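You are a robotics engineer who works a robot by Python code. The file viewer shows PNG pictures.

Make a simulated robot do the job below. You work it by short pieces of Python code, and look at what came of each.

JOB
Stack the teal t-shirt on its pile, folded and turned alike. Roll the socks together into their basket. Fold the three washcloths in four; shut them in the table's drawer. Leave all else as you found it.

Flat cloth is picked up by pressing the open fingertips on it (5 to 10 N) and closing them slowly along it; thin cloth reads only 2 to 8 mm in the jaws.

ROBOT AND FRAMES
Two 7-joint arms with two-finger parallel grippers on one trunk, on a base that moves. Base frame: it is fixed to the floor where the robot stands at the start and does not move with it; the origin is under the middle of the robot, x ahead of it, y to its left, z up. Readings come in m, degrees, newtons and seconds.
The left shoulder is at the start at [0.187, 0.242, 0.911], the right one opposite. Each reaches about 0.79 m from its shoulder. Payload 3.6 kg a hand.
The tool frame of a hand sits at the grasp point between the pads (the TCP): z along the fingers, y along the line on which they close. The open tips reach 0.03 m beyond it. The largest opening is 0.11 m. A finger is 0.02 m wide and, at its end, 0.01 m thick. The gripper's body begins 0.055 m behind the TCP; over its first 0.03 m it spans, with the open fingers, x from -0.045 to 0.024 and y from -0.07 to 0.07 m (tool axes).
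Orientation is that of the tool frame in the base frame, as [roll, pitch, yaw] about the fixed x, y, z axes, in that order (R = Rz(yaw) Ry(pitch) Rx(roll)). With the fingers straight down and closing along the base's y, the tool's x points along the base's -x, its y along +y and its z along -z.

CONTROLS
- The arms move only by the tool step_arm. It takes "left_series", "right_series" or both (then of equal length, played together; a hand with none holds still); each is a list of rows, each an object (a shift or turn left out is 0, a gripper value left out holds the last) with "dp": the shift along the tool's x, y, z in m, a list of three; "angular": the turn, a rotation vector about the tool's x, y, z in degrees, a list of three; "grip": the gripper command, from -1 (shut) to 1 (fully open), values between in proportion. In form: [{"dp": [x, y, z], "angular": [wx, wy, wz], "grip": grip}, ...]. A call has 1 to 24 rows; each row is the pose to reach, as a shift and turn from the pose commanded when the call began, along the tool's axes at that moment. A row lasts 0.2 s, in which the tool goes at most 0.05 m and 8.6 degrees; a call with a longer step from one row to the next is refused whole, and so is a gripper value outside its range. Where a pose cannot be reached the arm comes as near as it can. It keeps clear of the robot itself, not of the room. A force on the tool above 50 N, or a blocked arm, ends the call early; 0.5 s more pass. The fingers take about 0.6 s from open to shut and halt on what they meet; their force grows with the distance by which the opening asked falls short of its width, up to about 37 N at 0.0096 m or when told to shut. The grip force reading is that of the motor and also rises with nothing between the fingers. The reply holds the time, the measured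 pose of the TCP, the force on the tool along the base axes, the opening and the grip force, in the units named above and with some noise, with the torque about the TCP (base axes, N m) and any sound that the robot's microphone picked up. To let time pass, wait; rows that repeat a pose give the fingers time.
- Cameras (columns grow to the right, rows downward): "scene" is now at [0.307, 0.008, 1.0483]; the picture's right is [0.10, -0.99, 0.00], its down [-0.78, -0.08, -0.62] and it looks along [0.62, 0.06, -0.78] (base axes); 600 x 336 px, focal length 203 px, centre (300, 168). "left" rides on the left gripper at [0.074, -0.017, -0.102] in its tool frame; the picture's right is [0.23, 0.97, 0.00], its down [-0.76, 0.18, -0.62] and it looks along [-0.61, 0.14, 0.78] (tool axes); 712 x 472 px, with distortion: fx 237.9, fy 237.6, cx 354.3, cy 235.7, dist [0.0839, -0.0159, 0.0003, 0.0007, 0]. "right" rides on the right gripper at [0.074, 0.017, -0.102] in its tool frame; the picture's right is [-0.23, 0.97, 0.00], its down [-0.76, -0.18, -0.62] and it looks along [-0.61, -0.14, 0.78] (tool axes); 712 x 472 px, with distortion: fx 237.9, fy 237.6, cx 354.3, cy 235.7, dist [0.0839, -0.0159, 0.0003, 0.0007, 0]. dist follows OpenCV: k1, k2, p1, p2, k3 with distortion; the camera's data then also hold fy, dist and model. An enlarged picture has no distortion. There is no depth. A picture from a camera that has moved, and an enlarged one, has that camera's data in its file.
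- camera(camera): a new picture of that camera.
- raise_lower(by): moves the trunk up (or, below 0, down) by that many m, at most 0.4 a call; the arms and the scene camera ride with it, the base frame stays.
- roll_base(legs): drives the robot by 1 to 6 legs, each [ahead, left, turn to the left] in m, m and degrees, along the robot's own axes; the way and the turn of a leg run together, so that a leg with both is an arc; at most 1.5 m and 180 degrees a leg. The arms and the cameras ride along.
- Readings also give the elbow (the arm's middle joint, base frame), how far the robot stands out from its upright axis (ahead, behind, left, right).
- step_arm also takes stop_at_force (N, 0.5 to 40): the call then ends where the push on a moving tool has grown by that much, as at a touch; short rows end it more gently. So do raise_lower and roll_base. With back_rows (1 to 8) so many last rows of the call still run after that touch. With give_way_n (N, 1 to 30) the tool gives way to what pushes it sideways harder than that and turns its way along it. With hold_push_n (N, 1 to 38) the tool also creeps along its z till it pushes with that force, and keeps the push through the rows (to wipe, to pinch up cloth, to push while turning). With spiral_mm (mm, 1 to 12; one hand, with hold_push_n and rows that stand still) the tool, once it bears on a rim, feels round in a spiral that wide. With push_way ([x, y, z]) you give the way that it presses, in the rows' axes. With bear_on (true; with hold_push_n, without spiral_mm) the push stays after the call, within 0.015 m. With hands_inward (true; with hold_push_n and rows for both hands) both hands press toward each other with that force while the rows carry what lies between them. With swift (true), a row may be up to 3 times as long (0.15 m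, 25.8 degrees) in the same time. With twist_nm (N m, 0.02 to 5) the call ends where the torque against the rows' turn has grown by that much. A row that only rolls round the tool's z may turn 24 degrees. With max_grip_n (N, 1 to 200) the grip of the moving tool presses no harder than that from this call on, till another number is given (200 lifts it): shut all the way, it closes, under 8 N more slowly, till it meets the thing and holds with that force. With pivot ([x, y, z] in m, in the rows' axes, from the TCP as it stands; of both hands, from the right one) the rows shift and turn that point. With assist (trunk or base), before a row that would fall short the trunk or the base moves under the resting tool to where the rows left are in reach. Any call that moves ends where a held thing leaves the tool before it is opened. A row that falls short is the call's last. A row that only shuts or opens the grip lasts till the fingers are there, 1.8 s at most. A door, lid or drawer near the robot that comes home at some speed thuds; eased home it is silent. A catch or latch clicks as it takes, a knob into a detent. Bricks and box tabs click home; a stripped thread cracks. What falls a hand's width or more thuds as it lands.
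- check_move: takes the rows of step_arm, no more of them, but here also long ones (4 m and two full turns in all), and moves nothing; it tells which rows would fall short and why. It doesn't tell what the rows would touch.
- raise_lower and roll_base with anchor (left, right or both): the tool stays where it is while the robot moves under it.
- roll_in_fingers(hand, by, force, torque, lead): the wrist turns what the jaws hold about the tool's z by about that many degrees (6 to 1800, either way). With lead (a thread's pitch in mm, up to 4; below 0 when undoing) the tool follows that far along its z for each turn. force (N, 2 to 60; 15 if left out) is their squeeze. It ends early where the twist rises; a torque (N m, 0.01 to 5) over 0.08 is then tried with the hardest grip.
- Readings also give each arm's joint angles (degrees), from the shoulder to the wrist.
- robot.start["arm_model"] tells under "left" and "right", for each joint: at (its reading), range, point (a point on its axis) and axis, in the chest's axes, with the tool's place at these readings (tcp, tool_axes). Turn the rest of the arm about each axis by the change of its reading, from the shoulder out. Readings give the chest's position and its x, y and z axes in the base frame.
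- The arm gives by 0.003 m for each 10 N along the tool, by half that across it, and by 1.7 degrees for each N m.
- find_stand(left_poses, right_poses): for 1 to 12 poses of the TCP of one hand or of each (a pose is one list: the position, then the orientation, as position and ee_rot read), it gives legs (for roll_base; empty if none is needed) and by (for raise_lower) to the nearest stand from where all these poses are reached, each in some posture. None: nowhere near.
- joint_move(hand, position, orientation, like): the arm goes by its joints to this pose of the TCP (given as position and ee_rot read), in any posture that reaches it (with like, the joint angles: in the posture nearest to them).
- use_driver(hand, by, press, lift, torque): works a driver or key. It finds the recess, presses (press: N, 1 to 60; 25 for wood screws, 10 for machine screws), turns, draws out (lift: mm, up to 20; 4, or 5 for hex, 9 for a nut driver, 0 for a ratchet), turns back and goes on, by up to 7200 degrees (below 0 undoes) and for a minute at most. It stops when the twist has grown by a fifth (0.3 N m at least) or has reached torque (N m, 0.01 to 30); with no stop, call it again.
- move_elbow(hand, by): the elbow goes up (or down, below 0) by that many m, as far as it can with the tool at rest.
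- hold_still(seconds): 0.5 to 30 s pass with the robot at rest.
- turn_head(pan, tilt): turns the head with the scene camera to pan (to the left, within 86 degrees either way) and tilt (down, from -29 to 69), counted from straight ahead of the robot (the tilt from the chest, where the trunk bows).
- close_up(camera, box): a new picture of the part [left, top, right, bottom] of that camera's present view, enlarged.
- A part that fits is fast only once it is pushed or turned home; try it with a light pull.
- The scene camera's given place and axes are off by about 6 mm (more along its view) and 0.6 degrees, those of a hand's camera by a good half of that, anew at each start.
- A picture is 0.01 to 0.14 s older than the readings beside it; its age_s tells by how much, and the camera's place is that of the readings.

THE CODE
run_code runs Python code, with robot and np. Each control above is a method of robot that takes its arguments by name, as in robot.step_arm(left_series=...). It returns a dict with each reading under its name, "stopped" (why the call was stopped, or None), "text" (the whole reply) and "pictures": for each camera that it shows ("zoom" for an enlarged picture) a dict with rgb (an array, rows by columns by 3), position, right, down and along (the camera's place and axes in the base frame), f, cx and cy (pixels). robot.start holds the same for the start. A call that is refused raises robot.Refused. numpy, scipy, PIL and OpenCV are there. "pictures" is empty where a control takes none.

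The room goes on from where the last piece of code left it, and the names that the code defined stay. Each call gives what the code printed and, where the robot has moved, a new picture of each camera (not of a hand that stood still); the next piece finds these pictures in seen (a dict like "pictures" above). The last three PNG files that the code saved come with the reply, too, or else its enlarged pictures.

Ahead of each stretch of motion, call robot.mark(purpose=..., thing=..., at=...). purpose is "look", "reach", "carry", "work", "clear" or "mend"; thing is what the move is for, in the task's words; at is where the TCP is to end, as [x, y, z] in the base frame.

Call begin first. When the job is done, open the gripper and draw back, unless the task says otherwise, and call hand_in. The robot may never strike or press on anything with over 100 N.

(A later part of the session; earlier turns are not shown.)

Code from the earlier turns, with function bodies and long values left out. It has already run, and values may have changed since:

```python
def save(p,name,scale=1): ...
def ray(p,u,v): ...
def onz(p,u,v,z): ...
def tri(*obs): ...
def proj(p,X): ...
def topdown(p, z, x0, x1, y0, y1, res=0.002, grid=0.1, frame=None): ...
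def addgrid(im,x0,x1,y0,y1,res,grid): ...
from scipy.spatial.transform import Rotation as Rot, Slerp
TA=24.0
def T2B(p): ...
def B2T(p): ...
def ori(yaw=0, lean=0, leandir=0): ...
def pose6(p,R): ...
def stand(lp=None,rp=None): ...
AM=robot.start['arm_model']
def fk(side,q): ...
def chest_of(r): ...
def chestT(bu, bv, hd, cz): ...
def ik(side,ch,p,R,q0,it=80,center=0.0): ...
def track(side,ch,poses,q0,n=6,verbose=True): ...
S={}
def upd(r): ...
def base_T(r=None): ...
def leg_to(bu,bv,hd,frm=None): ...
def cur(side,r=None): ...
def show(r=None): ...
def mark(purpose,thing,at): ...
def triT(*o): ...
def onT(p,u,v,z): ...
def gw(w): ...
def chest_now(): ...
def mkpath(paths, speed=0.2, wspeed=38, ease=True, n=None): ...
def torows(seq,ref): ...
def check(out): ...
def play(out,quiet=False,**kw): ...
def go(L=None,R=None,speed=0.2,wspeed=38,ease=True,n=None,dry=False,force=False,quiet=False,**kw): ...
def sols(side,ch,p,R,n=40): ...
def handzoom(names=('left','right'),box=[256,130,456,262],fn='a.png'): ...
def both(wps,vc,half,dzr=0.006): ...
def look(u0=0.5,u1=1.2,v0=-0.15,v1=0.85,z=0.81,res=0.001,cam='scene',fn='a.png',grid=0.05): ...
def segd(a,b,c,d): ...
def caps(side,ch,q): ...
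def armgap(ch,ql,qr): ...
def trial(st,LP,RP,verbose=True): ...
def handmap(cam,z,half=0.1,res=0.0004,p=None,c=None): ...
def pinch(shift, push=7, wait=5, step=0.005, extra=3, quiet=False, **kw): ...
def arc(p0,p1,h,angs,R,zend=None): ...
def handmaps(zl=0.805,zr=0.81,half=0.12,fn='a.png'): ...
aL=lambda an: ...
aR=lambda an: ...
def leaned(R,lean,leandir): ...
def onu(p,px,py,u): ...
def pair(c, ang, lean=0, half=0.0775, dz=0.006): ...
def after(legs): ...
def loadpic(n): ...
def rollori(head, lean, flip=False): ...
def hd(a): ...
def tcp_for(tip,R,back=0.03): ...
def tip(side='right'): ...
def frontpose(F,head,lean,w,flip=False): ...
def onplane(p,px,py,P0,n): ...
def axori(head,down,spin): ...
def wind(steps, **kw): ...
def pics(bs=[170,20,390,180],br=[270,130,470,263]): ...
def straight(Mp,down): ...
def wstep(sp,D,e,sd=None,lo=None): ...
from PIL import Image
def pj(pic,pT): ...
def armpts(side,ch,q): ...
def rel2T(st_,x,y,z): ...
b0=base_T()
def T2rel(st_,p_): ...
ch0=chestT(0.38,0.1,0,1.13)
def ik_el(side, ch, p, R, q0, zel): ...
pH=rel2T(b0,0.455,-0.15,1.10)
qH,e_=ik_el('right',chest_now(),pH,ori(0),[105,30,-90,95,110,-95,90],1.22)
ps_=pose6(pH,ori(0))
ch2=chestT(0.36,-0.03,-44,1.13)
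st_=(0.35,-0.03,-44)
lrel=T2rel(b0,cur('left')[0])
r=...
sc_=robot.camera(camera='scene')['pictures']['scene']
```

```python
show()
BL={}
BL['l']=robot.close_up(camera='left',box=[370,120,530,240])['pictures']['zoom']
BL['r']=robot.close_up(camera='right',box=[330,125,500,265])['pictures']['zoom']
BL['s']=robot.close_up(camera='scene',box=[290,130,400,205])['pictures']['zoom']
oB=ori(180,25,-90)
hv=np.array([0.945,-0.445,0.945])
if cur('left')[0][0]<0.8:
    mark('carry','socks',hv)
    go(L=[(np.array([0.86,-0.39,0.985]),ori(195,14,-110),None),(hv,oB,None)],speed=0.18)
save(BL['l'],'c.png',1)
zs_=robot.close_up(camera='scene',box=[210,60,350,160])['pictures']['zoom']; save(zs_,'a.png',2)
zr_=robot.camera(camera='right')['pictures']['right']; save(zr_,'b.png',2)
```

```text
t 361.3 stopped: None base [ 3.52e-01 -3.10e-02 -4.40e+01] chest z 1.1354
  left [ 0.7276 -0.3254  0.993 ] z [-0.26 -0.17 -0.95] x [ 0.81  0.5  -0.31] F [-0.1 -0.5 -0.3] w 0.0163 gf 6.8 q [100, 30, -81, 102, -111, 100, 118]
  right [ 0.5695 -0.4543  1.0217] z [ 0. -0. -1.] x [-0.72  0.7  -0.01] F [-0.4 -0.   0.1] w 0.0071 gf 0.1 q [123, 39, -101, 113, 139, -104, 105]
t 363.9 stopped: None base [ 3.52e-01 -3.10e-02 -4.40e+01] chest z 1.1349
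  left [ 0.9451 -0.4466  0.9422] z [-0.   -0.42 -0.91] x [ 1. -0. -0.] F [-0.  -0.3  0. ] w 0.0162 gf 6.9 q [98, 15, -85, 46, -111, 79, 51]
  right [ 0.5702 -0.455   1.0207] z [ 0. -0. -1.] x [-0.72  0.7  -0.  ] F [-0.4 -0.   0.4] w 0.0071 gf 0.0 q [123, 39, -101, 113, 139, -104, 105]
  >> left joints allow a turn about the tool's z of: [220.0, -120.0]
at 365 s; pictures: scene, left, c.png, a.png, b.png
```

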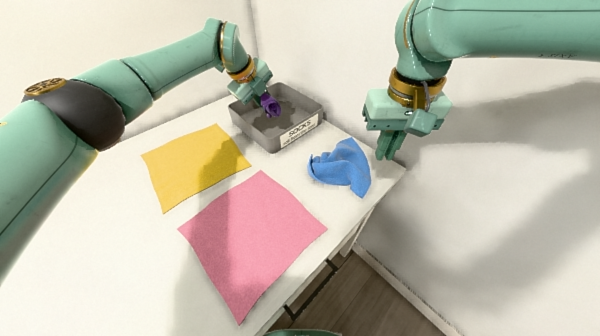

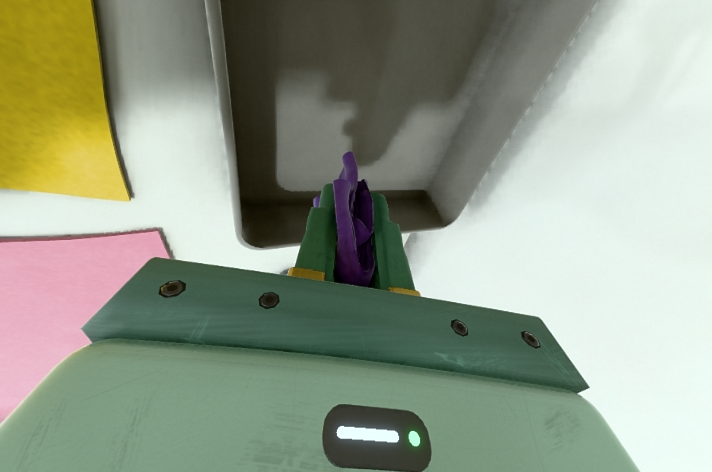

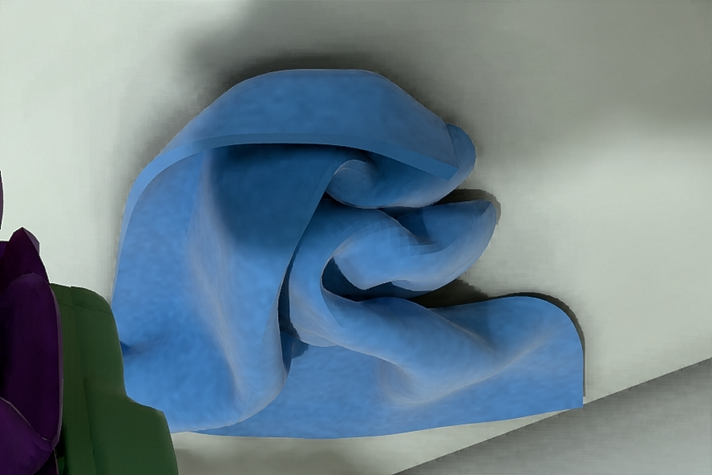

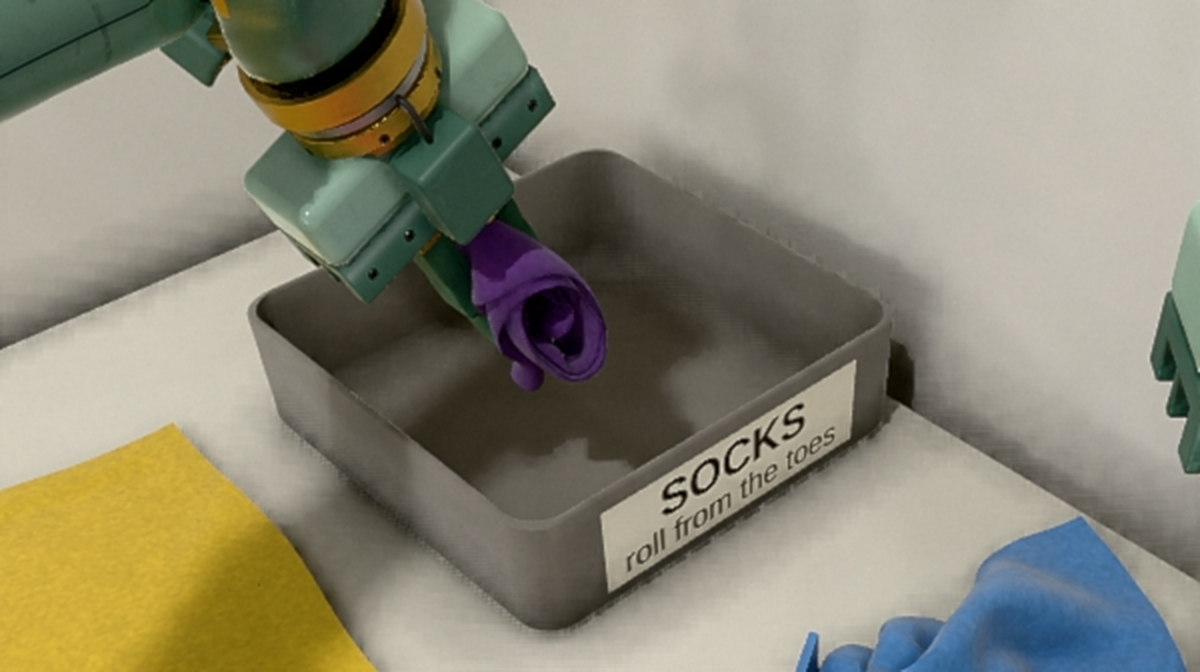

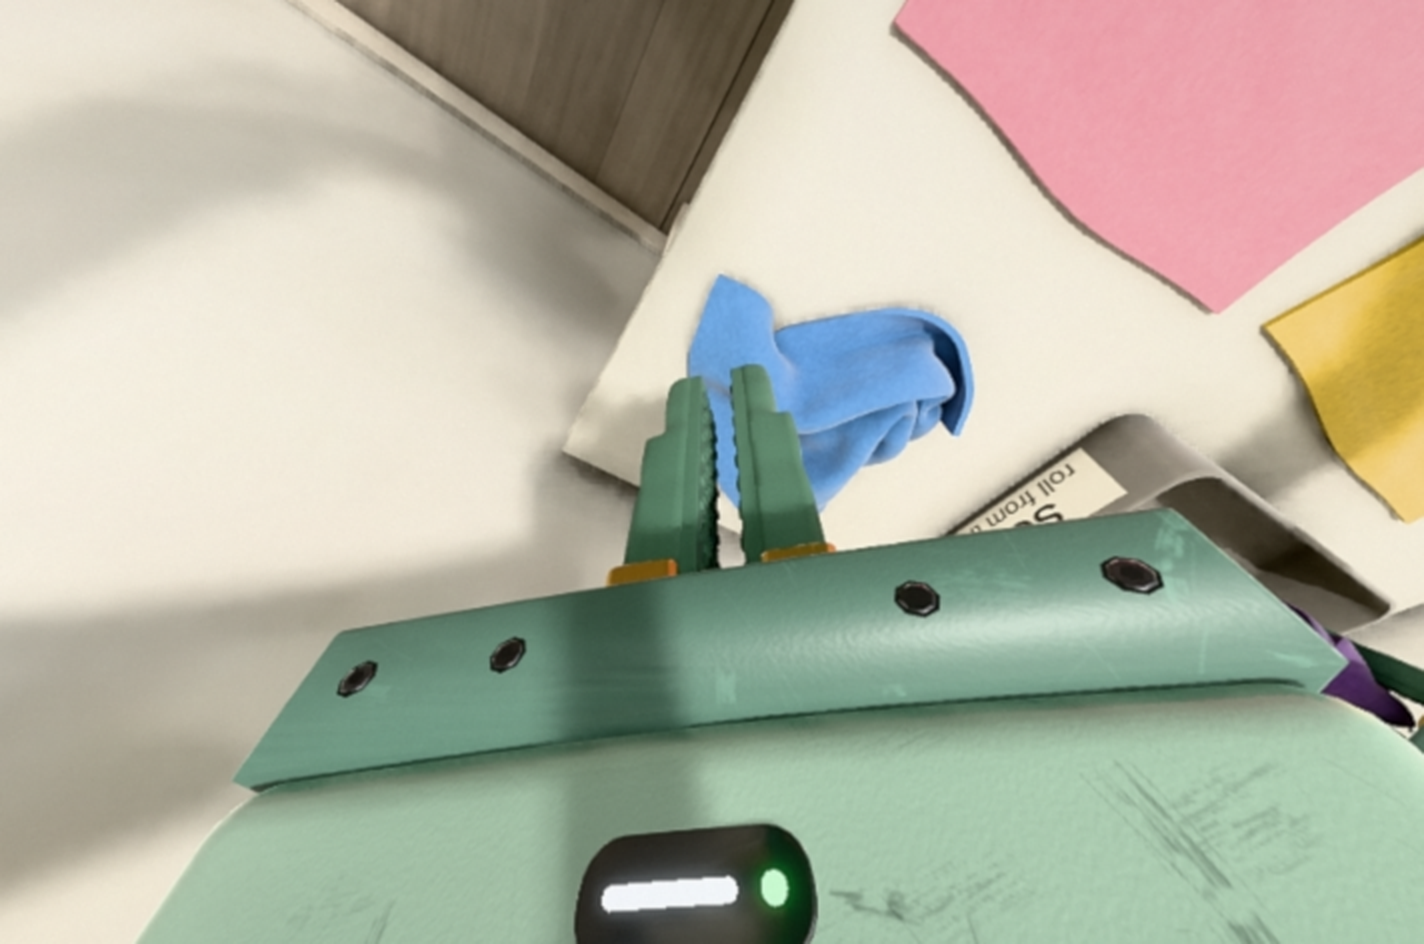

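```python
pl_=robot.camera(camera='left')['pictures']['left']
print('rim corner',triT((zs_,270,263),(pl_,246,246)))
print('bottom corner',onT(zs_,272,315,0.806), 'bottom near right',onT(zs_,445,207,0.806),'bottom far left',onT(zs_,140,210,0.806))
for z_ in (0.865,0.875,0.885):
    print(z_,'left cam rim inner',onT(pl_,222,20,z_),onT(pl_,241,225,z_),'outer',onT(pl_,208,20,z_),'near rim',onT(pl_,290,247,z_),'| scene',onT(zs_,270,263,z_),onT(zs_,125,155,z_))
print('floor edge',onT(pl_,280,190,0.81),onT(pl_,420,190,0.81))
im=topdown(pl_,0.81,0.80,1.15,-0.70,-0.33,res=0.0005,grid=0.05,frame=TA)
Image.fromarray(im).save('a.png') if isinstance(im,np.ndarray) else im.save('a.png')
```

```text
rim corner (array([ 0.8718, -0.4054,  0.8702]), [0.0069, 0.0069])
bottom corner [ 0.8738 -0.408   0.806 ] bottom near right [ 0.8705 -0.652   0.806 ] bottom far left [ 1.1019 -0.404   0.806 ]
0.865 left cam rim inner [ 1.0107 -0.3972  0.865 ] [ 0.8932 -0.3968  0.865 ] outer [ 1.0093 -0.3917  0.865 ] near rim [ 0.8636 -0.4356  0.865 ] | scene [ 0.877  -0.4163  0.865 ] [ 1.1168 -0.4123  0.865 ]
0.875 left cam rim inner [ 1.0113 -0.3967  0.875 ] [ 0.9011 -0.3963  0.875 ] outer [ 1.01   -0.3915  0.875 ] near rim [ 0.8733 -0.4326  0.875 ] | scene [ 0.8674 -0.4101  0.875 ] [ 1.1014 -0.4062  0.875 ]
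0.885 left cam rim inner [ 1.0119 -0.3961  0.885 ] [ 0.909  -0.3958  0.885 ] outer [ 1.0106 -0.3913  0.885 ] near rim [ 0.883  -0.4297  0.885 ] | scene [ 0.8579 -0.4038  0.885 ] [ 1.0861 -0.4     0.885 ]
floor edge [ 0.8911 -0.4367  0.81  ] [ 0.8888 -0.6226  0.81  ]
Traceback (most recent call last):
  File "code130", line 8, in <module>
    im=topdown(pl_,0.81,0.80,1.15,-0.70,-0.33,res=0.0005,grid=0.05,frame=TA)
  File "code5", line 8, in topdown
    o,a=frame; c,s=np.cos(np.radians(a)),np.sin(np.radians(a))
    ^^^
TypeError: cannot unpack non-iterable float object
at 369 s; pictures: none, as the robot has not moved
```

```python
oB=ori(180,22,-90)
fin=np.array([0.94,-0.450,0.851])
mark('carry','socks',fin)
go(L=[(np.array([0.942,-0.468,0.885]),oB,None)],speed=0.12,quiet=True)
go(L=[(np.array([0.941,-0.468,0.862]),oB,None),(fin,oB,None)],n=7,stop_at_force=5)
zs_=robot.close_up(camera='scene',box=[220,80,330,160])['pictures']['zoom']; save(zs_,'a.png',2)
zl_=robot.close_up(camera='left',box=[170,60,520,300])['pictures']['zoom']; save(zl_,'b.png',1)
```

```text
t 373.4 stopped: None base [ 3.52e-01 -3.10e-02 -4.40e+01] chest z 1.1349
  left [ 0.94   -0.45    0.8513] z [ 0.   -0.37 -0.93] x [ 1. -0.  0.] F [ 0.4 -0.5  0.2] w 0.0162 gf 6.8 q [90, 9, -86, 36, -111, 72, 48]
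  right [ 0.5702 -0.4549  1.0206] z [ 0.  0. -1.] x [-0.72  0.7  -0.  ] F [-0.3 -0.2  0.5] w 0.0071 gf 0.1 q [123, 39, -101, 113, 139, -104, 104]
  >> left joints allow a turn about the tool's z of: [220.0, -130.0]
at 374 s; pictures: scene, left, a.png, b.png
```

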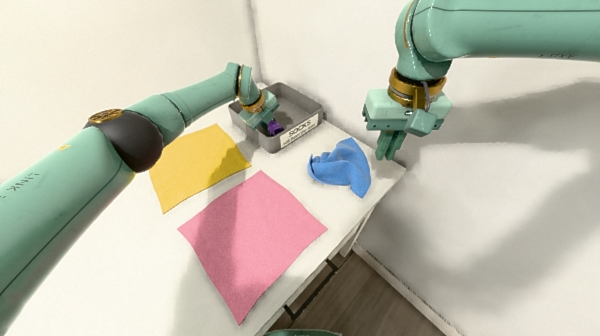

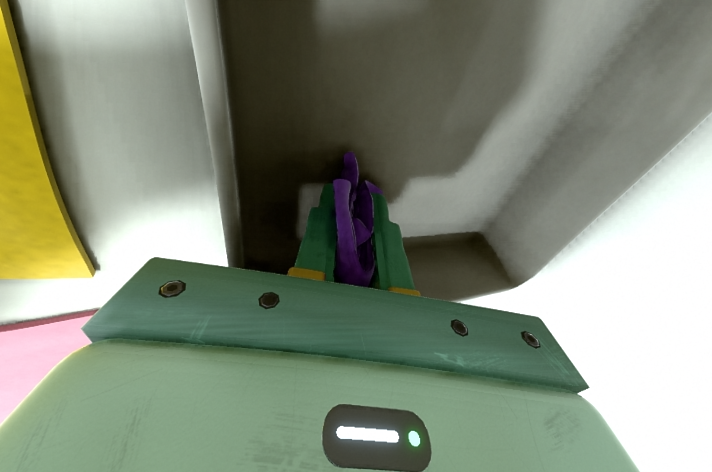

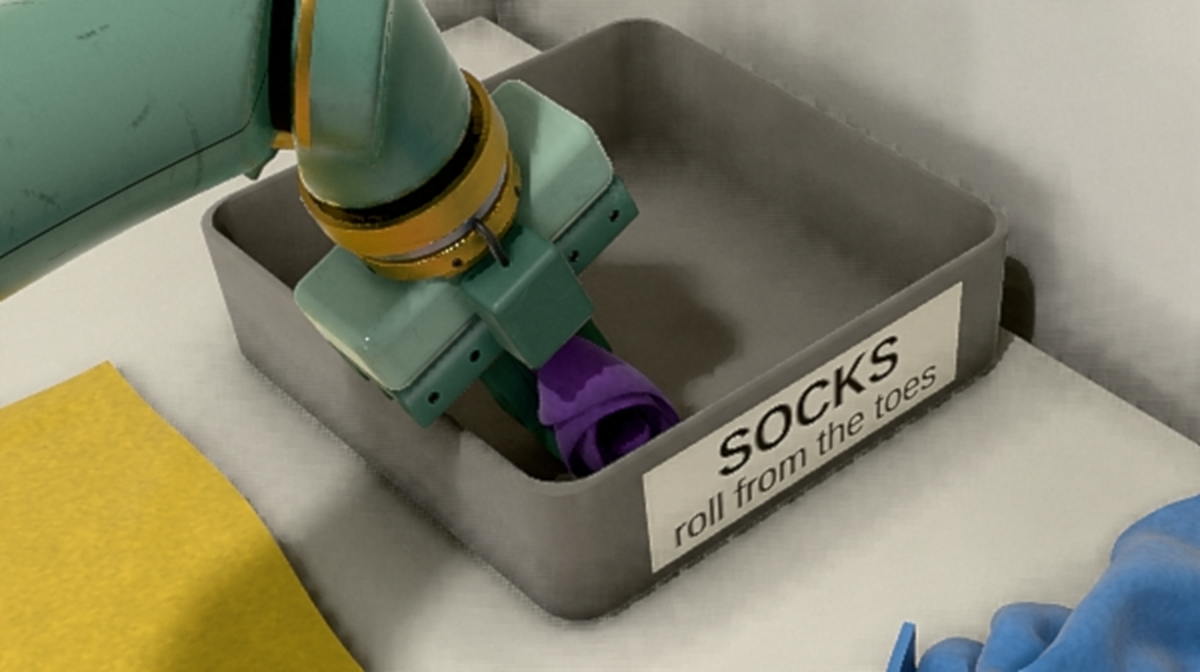

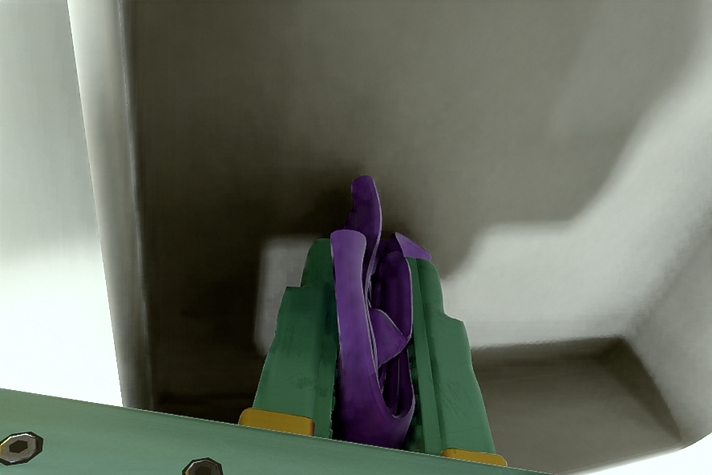

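```python
yB=oB.as_matrix()[:,1]; zB=oB.as_matrix()[:,2]
fin2=np.array([0.94,-0.441,0.8445])
mark('carry','socks',fin2)
go(L=[(fin2,oB,None)],n=3,stop_at_force=4,quiet=True)
fin2=cur('left')[0]
mark('clear','socks',fin2+yB*0.02)
go(L=[(fin2+yB*0.02,oB,0.064)],n=8)
zs_=robot.close_up(camera='scene',box=[220,80,330,160])['pictures']['zoom']; save(zs_,'a.png',2)
zl_=robot.close_up(camera='left',box=[170,60,520,300])['pictures']['zoom']; save(zl_,'b.png',1)
```

```text
t 376.9 stopped: None base [ 3.52e-01 -3.10e-02 -4.40e+01] chest z 1.1349
  left [ 0.94   -0.4606  0.8524] z [-0.01 -0.37 -0.93] x [ 1.   -0.   -0.01] F [-0.  -0.3  0. ] w 0.0638 gf 0.1 q [90, 4, -85, 26, -109, 73, 42]
  right [ 0.5701 -0.4551  1.0206] z [ 0. -0. -1.] x [-0.72  0.7  -0.  ] F [-0.4 -0.4  0.4] w 0.0071 gf 0.1 q [123, 39, -101, 113, 139, -104, 105]
  >> left joints allow a turn about the tool's z of: [210.0, -130.0]
at 377 s; pictures: scene, left, a.png, b.png
```

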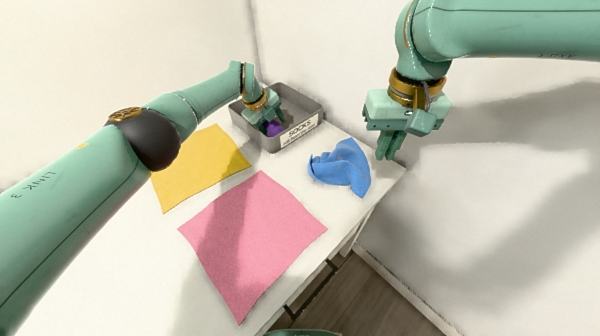

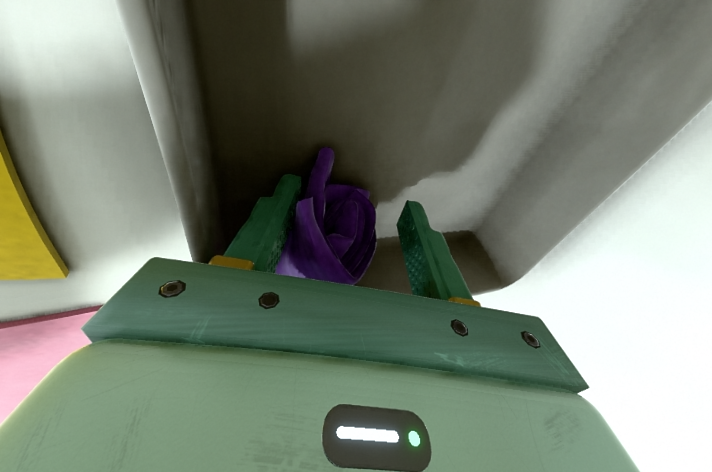

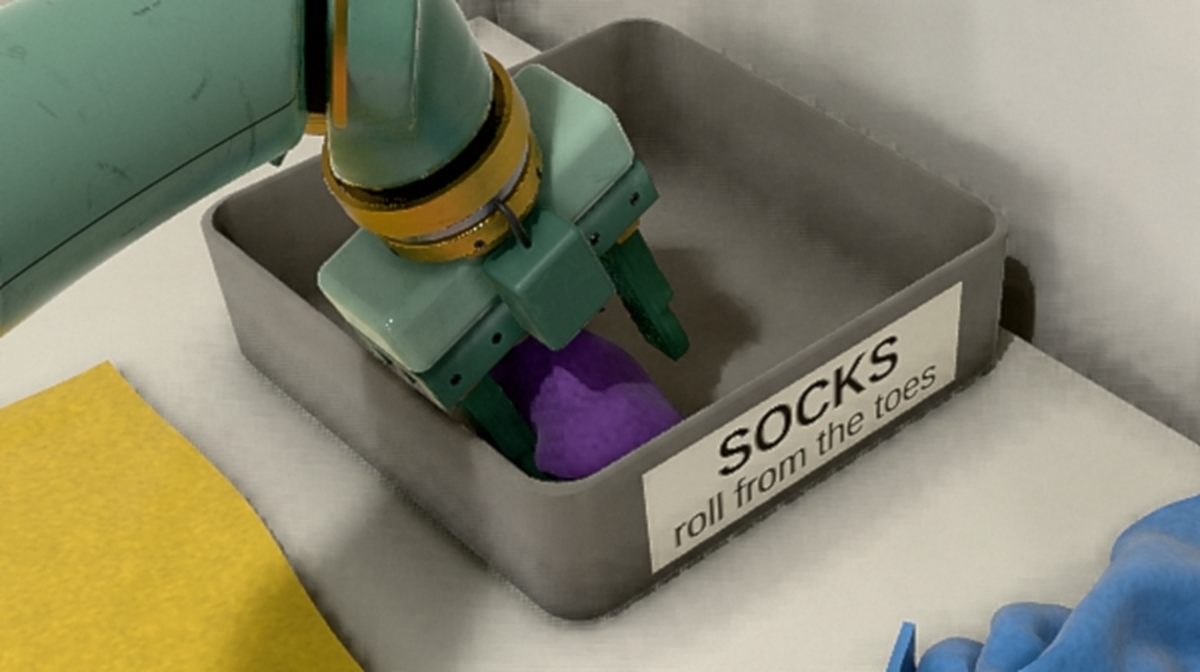

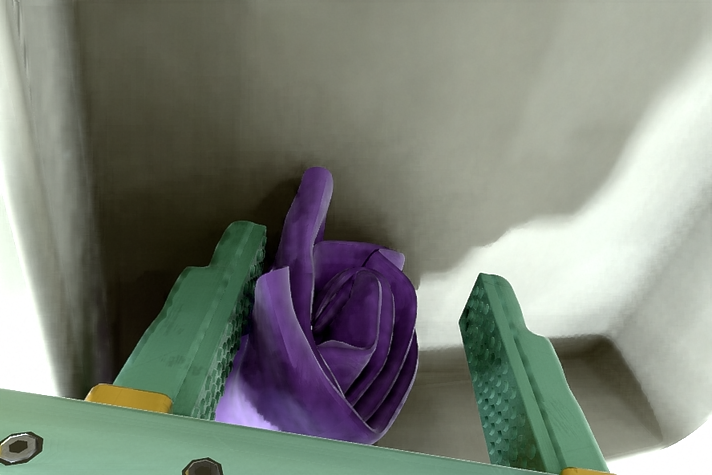

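```python
p0_=cur('left')[0]
out_=np.array([0.965,-0.43,0.95])
mark('clear','socks',out_)
go(L=[(p0_+np.array([0.018,0.002,0.001]),oB,None),(p0_+np.array([0.034,0.004,0.008]),oB,None),(p0_+np.array([0.036,0.012,0.04]),oB,None),(out_,oB,None)],speed=0.07)
zs_=robot.close_up(camera='scene',box=[220,80,330,160])['pictures']['zoom']; save(zs_,'a.png',2)
zl_=robot.close_up(camera='left',box=[220,110,420,260])['pictures']['zoom']; save(zl_,'b.png',1)
```

```text
rows 11 check: left hand would fall short: row 2, 3, 4, 5 (row 2: the arm is stretched; short by 0.005 m and 0.0 degrees; another posture of the arm reaches the last pose; with assist the robot looks for a place from which the rows are in reach)
Traceback (most recent call last):
  File "code133", line 5, in <module>
    go(L=[(p0_+np.array([0.018,0.002,0.001]),oB,None),(p0_+np.array([0.034,0.004,0.008]),oB,None),(p0_+np.array([0.036,0.012,0.04]),oB,None),(out_,oB,None)],speed=0.07)
    ~~^^^^^^^^^^^^^^^^^^^^^^^^^^^^^^^^^^^^^^^^^^^^^^^^^^^^^^^^^^^^^^^^^^^^^^^^^^^^^^^^^^^^^^^^^^^^^^^^^^^^^^^^^^^^^^^^^^^^^^^^^^^^^^^^^^^^^^^^^^^^^^^^^^^^^^^^^^^^^^^^^^
  File "code15", line 56, in go
    if not ok and not force: raise RuntimeError('not in reach')
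                             ^^^^^^^^^^^^^^^^^^^^^^^^^^^^^^^^^^
RuntimeError: not in reach
at 377 s; pictures: scene
```

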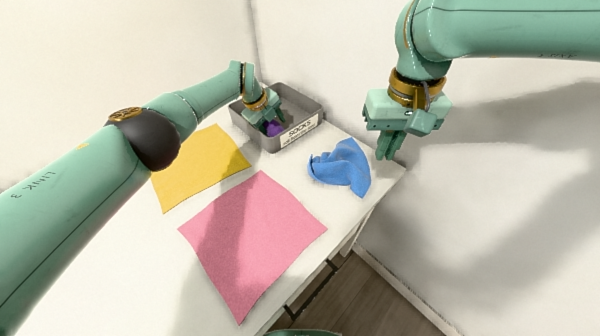

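```python
o1_=leaned(oB,5,0); o2_=leaned(oB,10,0)
go(L=[(p0_+np.array([0.018,0.002,0.002]),o1_,None),(p0_+np.array([0.034,0.005,0.009]),o2_,None),(p0_+np.array([0.036,0.014,0.04]),o2_,None),(out_,oB,None)],speed=0.07)
zs_=robot.close_up(camera='scene',box=[220,80,330,160])['pictures']['zoom']; save(zs_,'a.png',2)
zl_=robot.close_up(camera='left',box=[220,110,420,260])['pictures']['zoom']; save(zl_,'b.png',1)
```

```text
t 379.5 stopped: None base [ 3.52e-01 -3.10e-02 -4.40e+01] chest z 1.1349
  left [ 0.9643 -0.4288  0.9504] z [ 0.01 -0.38 -0.93] x [1.   0.01 0.01] F [ 0.1 -0.3  0. ] w 0.0638 gf 0.1 q [100, 16, -87, 44, -110, 82, 48]
  right [ 0.5702 -0.4548  1.0206] z [ 0. -0. -1.] x [-0.72  0.7  -0.  ] F [-0.4 -0.   0.4] w 0.0071 gf 0.0 q [123, 39, -101, 113, 139, -104, 104]
  >> left joints allow a turn about the tool's z of: [220.0, -130.0]
at 380 s; pictures: scene, left, a.png, b.png
```

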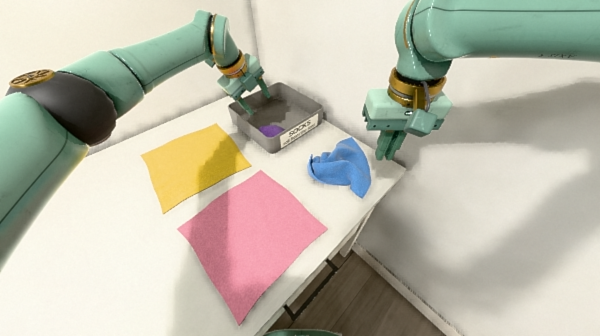

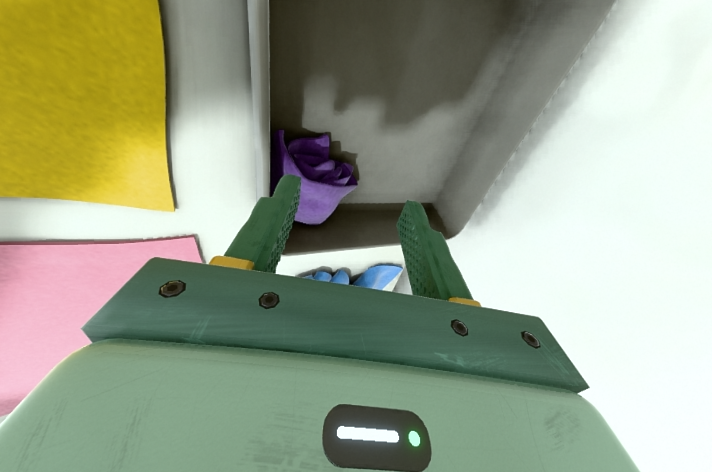

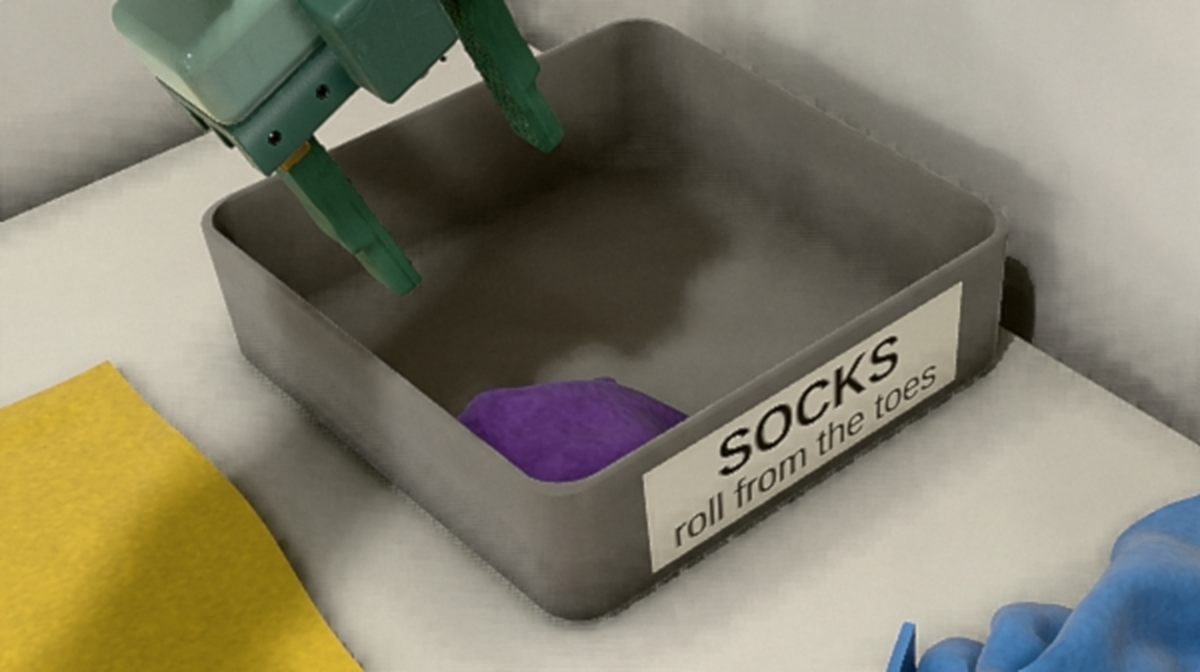

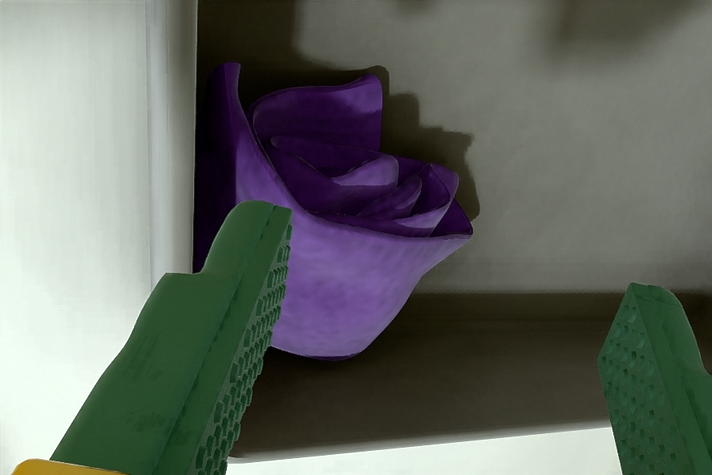

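```python
bn=base_T()
hvR=np.array([0.597,-0.485,0.885])
Lrdy=rel2T(bn,0.50,0.17,1.03)
mark('reach','blue washcloth',hvR)
go(L=[(np.array([0.90,-0.35,1.0]),ori(150,12,-90),0.055),(Lrdy,ori(46),0.045)],R=[(np.array([0.585,-0.475,0.95]),ori(-20),0.03),(hvR,ori(0),0.045)],speed=0.2,wspeed=42,max_grip_n=200)
print(B2T(np.array(S['r']['right_elbow'])).round(3))
im=handmap('right',0.811,half=0.1,res=0.0003)
(Image.fromarray(im) if isinstance(im,np.ndarray) else im).save('a.png')
zs_=robot.close_up(camera='scene',box=[300,120,410,215])['pictures']['zoom']; save(zs_,'b.png',2)
```

```text
t 383.5 stopped: None base [ 3.52e-01 -3.10e-02 -4.40e+01] chest z 1.1349
  left [ 0.8307 -0.2558  1.03  ] z [-0.  0. -1.] x [-0.69 -0.72 -0.  ] F [ 0.1 -0.  -0.1] w 0.0467 gf 0.0 q [125, 37, -105, 101, -105, 105, -62]
  right [ 0.5968 -0.4852  0.8849] z [ 0.  0. -1.] x [-1.  0. -0.] F [-0.5  0.   0.5] w 0.0435 gf 0.0 q [98, 38, -95, 105, 116, -100, 54]
  >> left joints allow a turn about the tool's z of: [110.0, -260.0]
  >> right joints allow a turn about the tool's z of: [140.0, -250.0]
[ 0.322 -0.572  1.111]
at 384 s; pictures: scene, right, left, a.png, b.png
```

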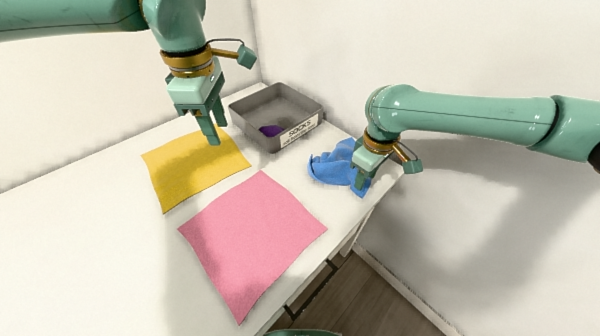

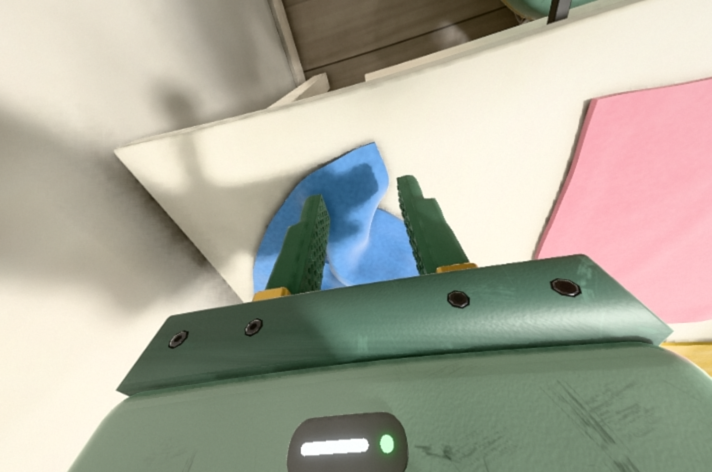

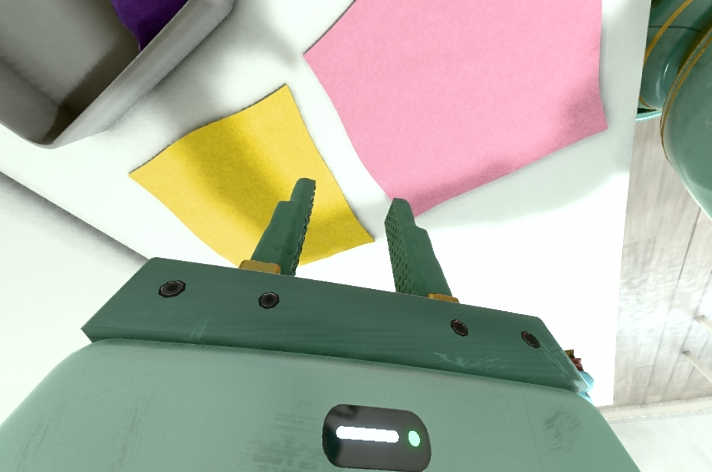

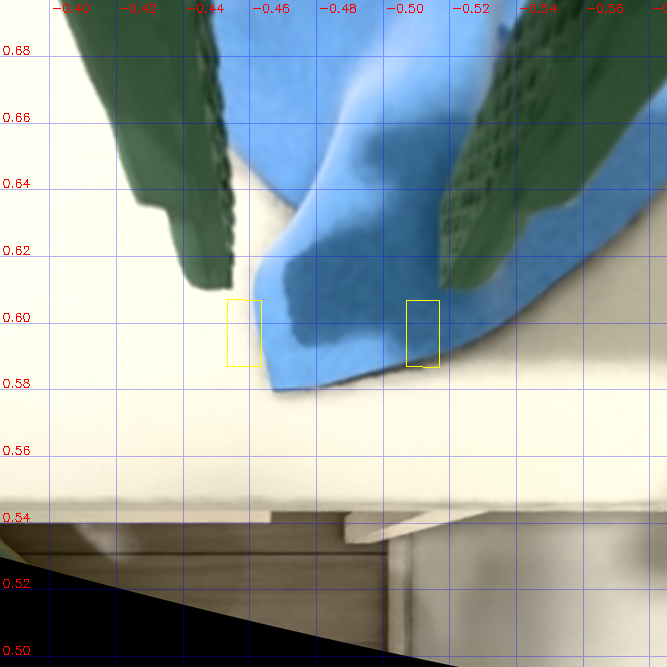

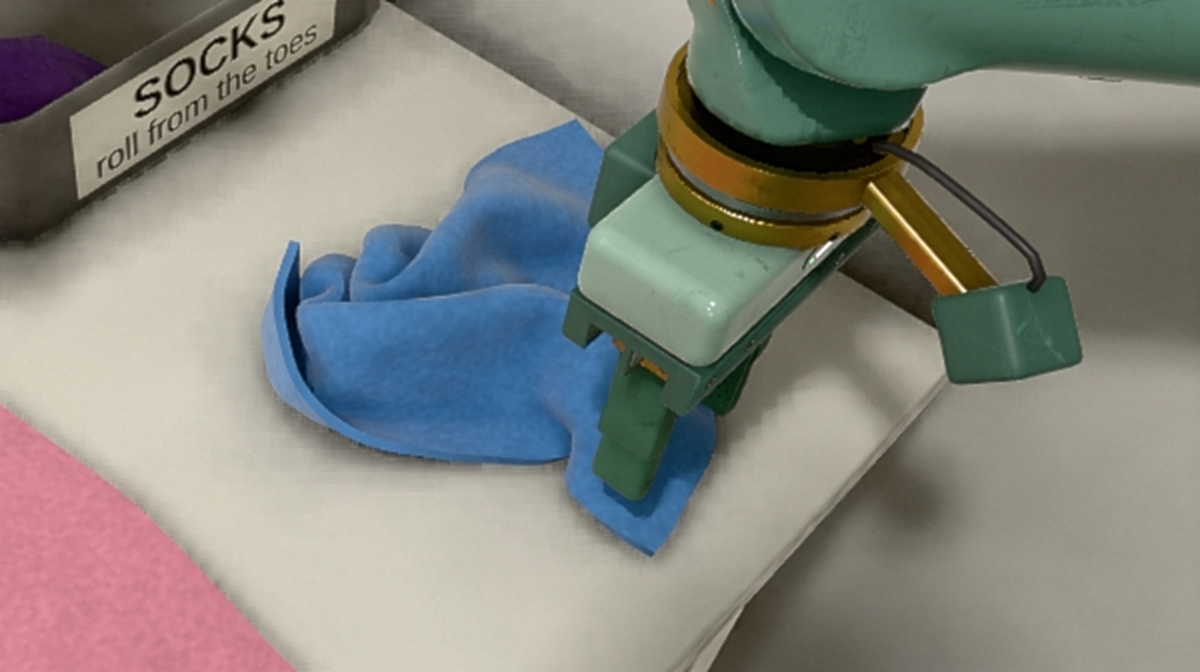

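```python
oA=ori(3,4,-87)
pA=np.array([0.602,-0.477,0.846])
mark('reach','blue washcloth',pA)
go(R=[(pA,oA,0.045)],speed=0.1,quiet=True)
pinch({'right':np.array([0.001,-0.019,0])},push=6)
handzoom(names=('right',),box=[256,110,456,262],fn='a.png')
zs_=robot.close_up(camera='scene',box=[300,120,410,215])['pictures']['zoom']; save(zs_,'b.png',2)
```

```text
t 388.1 stopped: None base [ 3.52e-01 -3.10e-02 -4.40e+01] chest z 1.1349
  left [ 0.8301 -0.2559  1.0298] z [-0.  0. -1.] x [-0.69 -0.72 -0.  ] F [ 0.1 -0.4 -0.1] w 0.0467 gf 0.0 q [125, 37, -105, 101, -105, 105, -62]
  right [ 0.6034 -0.496   0.8392] z [ 0.01 -0.07 -1.  ] x [-1.   -0.05 -0.  ] F [-1.1  1.2  6. ] w 0.0043 gf 37.5 q [92, 36, -97, 101, 106, -97, 50]
  >> right joints allow a turn about the tool's z of: [140.0, -230.0]
at 388 s; pictures: scene, right, a.png, b.png
```

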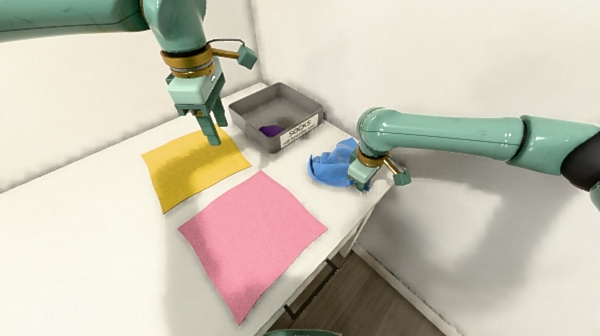

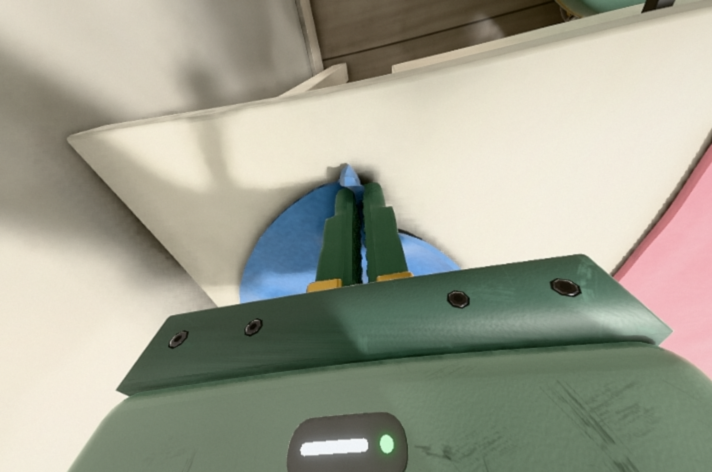

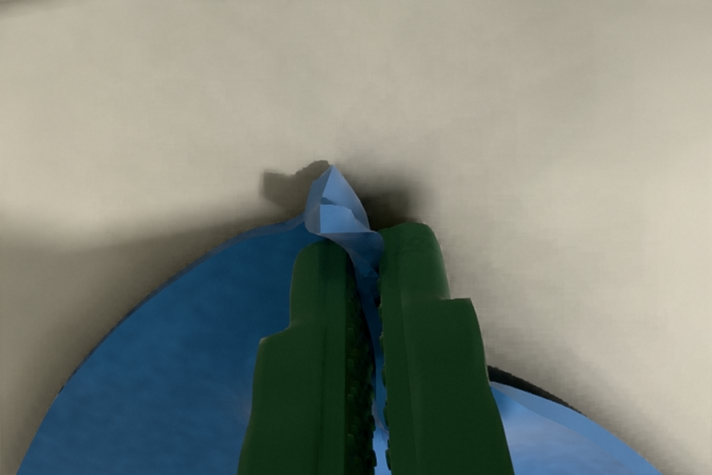

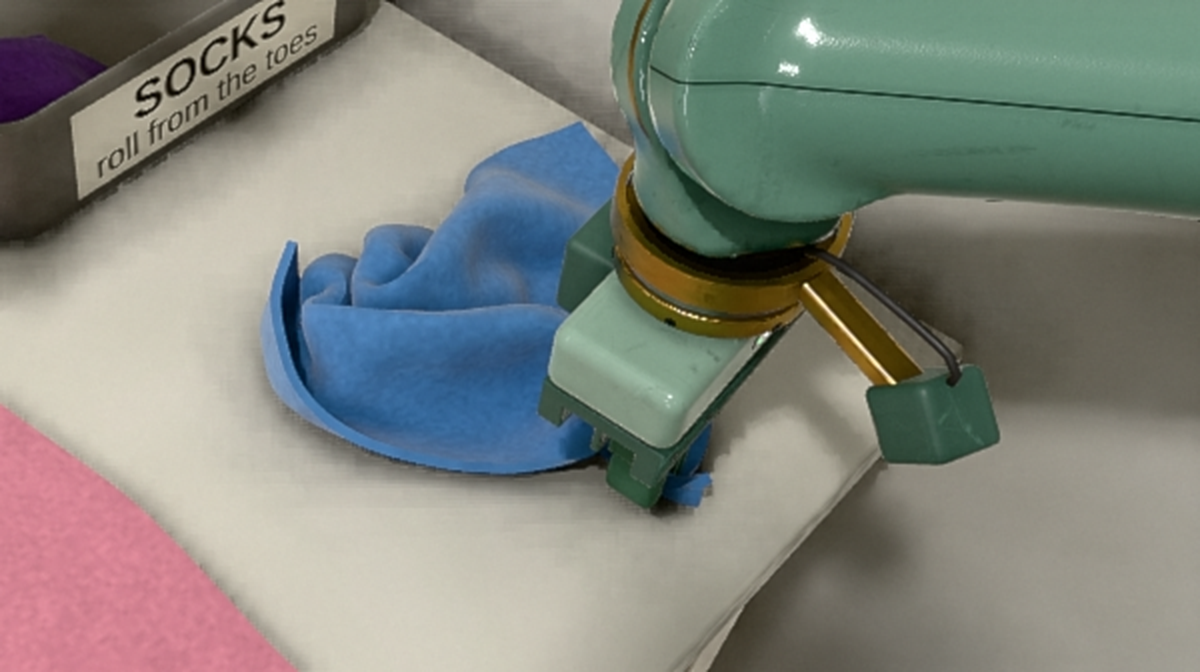

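```python
topR=rel2T(bn,0.53,-0.13,1.14)
print(topR)
mark('carry','blue washcloth',topR+np.array([0,0,0.08]))
go(R=[(np.array([0.612,-0.497,0.90]),ori(3),None),(np.array([0.64,-0.50,1.02]),ori(15),None),(topR,ori(46),None)],speed=0.2)
r=robot.raise_lower(by=0.08); upd(r); show(); print(B2T(np.array(r['right_elbow'])).round(3))
sc_=robot.camera(camera='scene')['pictures']['scene']; save(sc_,'a.png',2)
```

```text
[ 0.64324949 -0.49254676  1.14      ]
t 390.6 stopped: None base [ 3.52e-01 -3.10e-02 -4.40e+01] chest z 1.1349
  left [ 0.8305 -0.2562  1.0298] z [-0.  0. -1.] x [-0.69 -0.72 -0.  ] F [ 0.   0.  -0.4] w 0.0467 gf 0.0 q [125, 37, -105, 101, -105, 105, -62]
  right [ 0.6454 -0.4928  1.1378] z [-0. -0. -1.] x [-0.7  -0.72  0.  ] F [-0.3 -0.3  0. ] w 0.0041 gf 37.5 q [124, 25, -87, 80, 158, -134, 18]
  >> right joints allow a turn about the tool's z of: [180.0, -210.0]
t 392.5 stopped: None base [ 3.52e-01 -3.10e-02 -4.40e+01] chest z 1.2137
  left [ 0.8309 -0.2564  1.1085] z [ 0.  0. -1.] x [-0.7  -0.71 -0.  ] F [ 0.3 -0.   0. ] w 0.0467 gf 0.0 q [119, 35, -105, 95, -106, 105, -67]
  right [ 0.6455 -0.4937  1.2164] z [-0. -0. -1.] x [-0.69 -0.72  0.  ] F [-0.4 -0.   0. ] w 0.0041 gf 36.5 q [123, 22, -95, 72, 156, -127, 7]
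[ 0.364 -0.503  1.339]
at 393 s; pictures: scene, right, left, a.png
```

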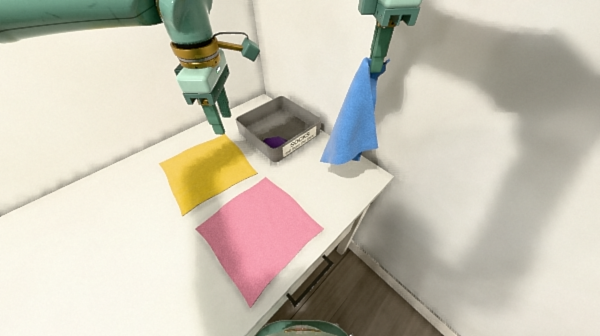

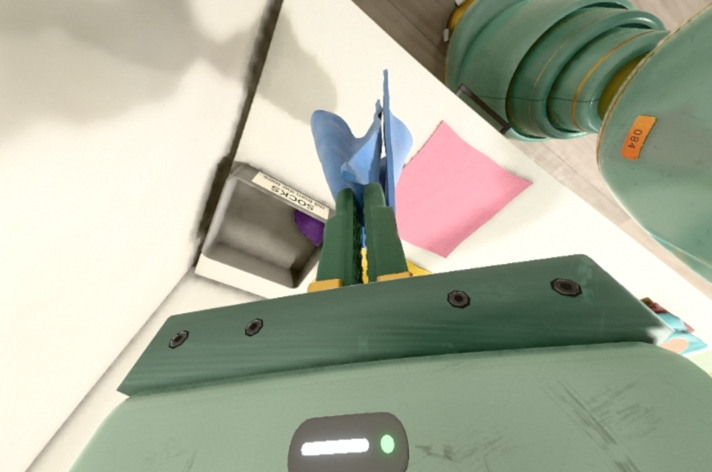

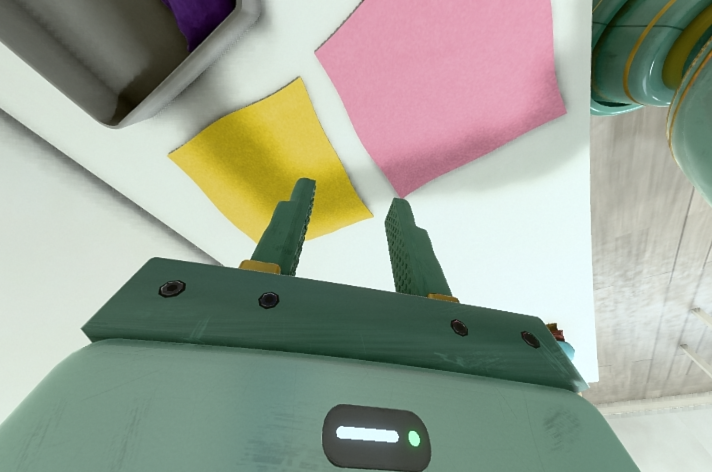

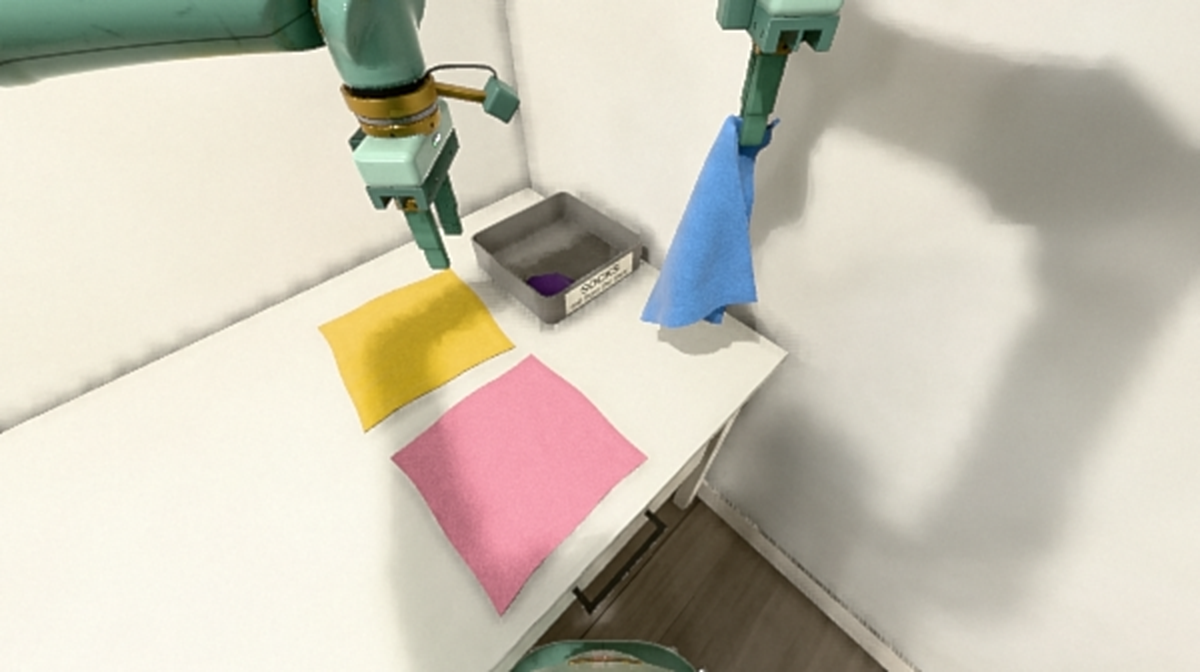

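```python
st_=(0.33,0.11,0)
mark('carry','blue washcloth',rel2T(st_,*T2rel(base_T(),cur('right')[0])))
r=robot.roll_base(legs=[leg_to(*st_)]); upd(r); show()
sc_=robot.camera(camera='scene')['pictures']['scene']; save(sc_,'a.png',2)
pl_=robot.camera(camera='left')['pictures']['left']; pr_=robot.camera(camera='right')['pictures']['right']
```

```text
t 395.6 stopped: None base [0.33  0.112 0.3  ] chest z 1.2139
  left [0.8302 0.285  1.1098] z [ 0. -0. -1.] x [-0.01 -1.   -0.  ] F [0.1 0.2 0. ] w 0.0467 gf 0.1 q [119, 35, -105, 95, -106, 105, -67]
  right [ 0.8609 -0.0145  1.2179] z [-0. -0. -1.] x [ 0. -1.  0.] F [-0.6 -0.3  0.2] w 0.0039 gf 36.7 q [123, 22, -95, 72, 157, -127, 7]
at 397 s; pictures: scene, right, left, a.png
```

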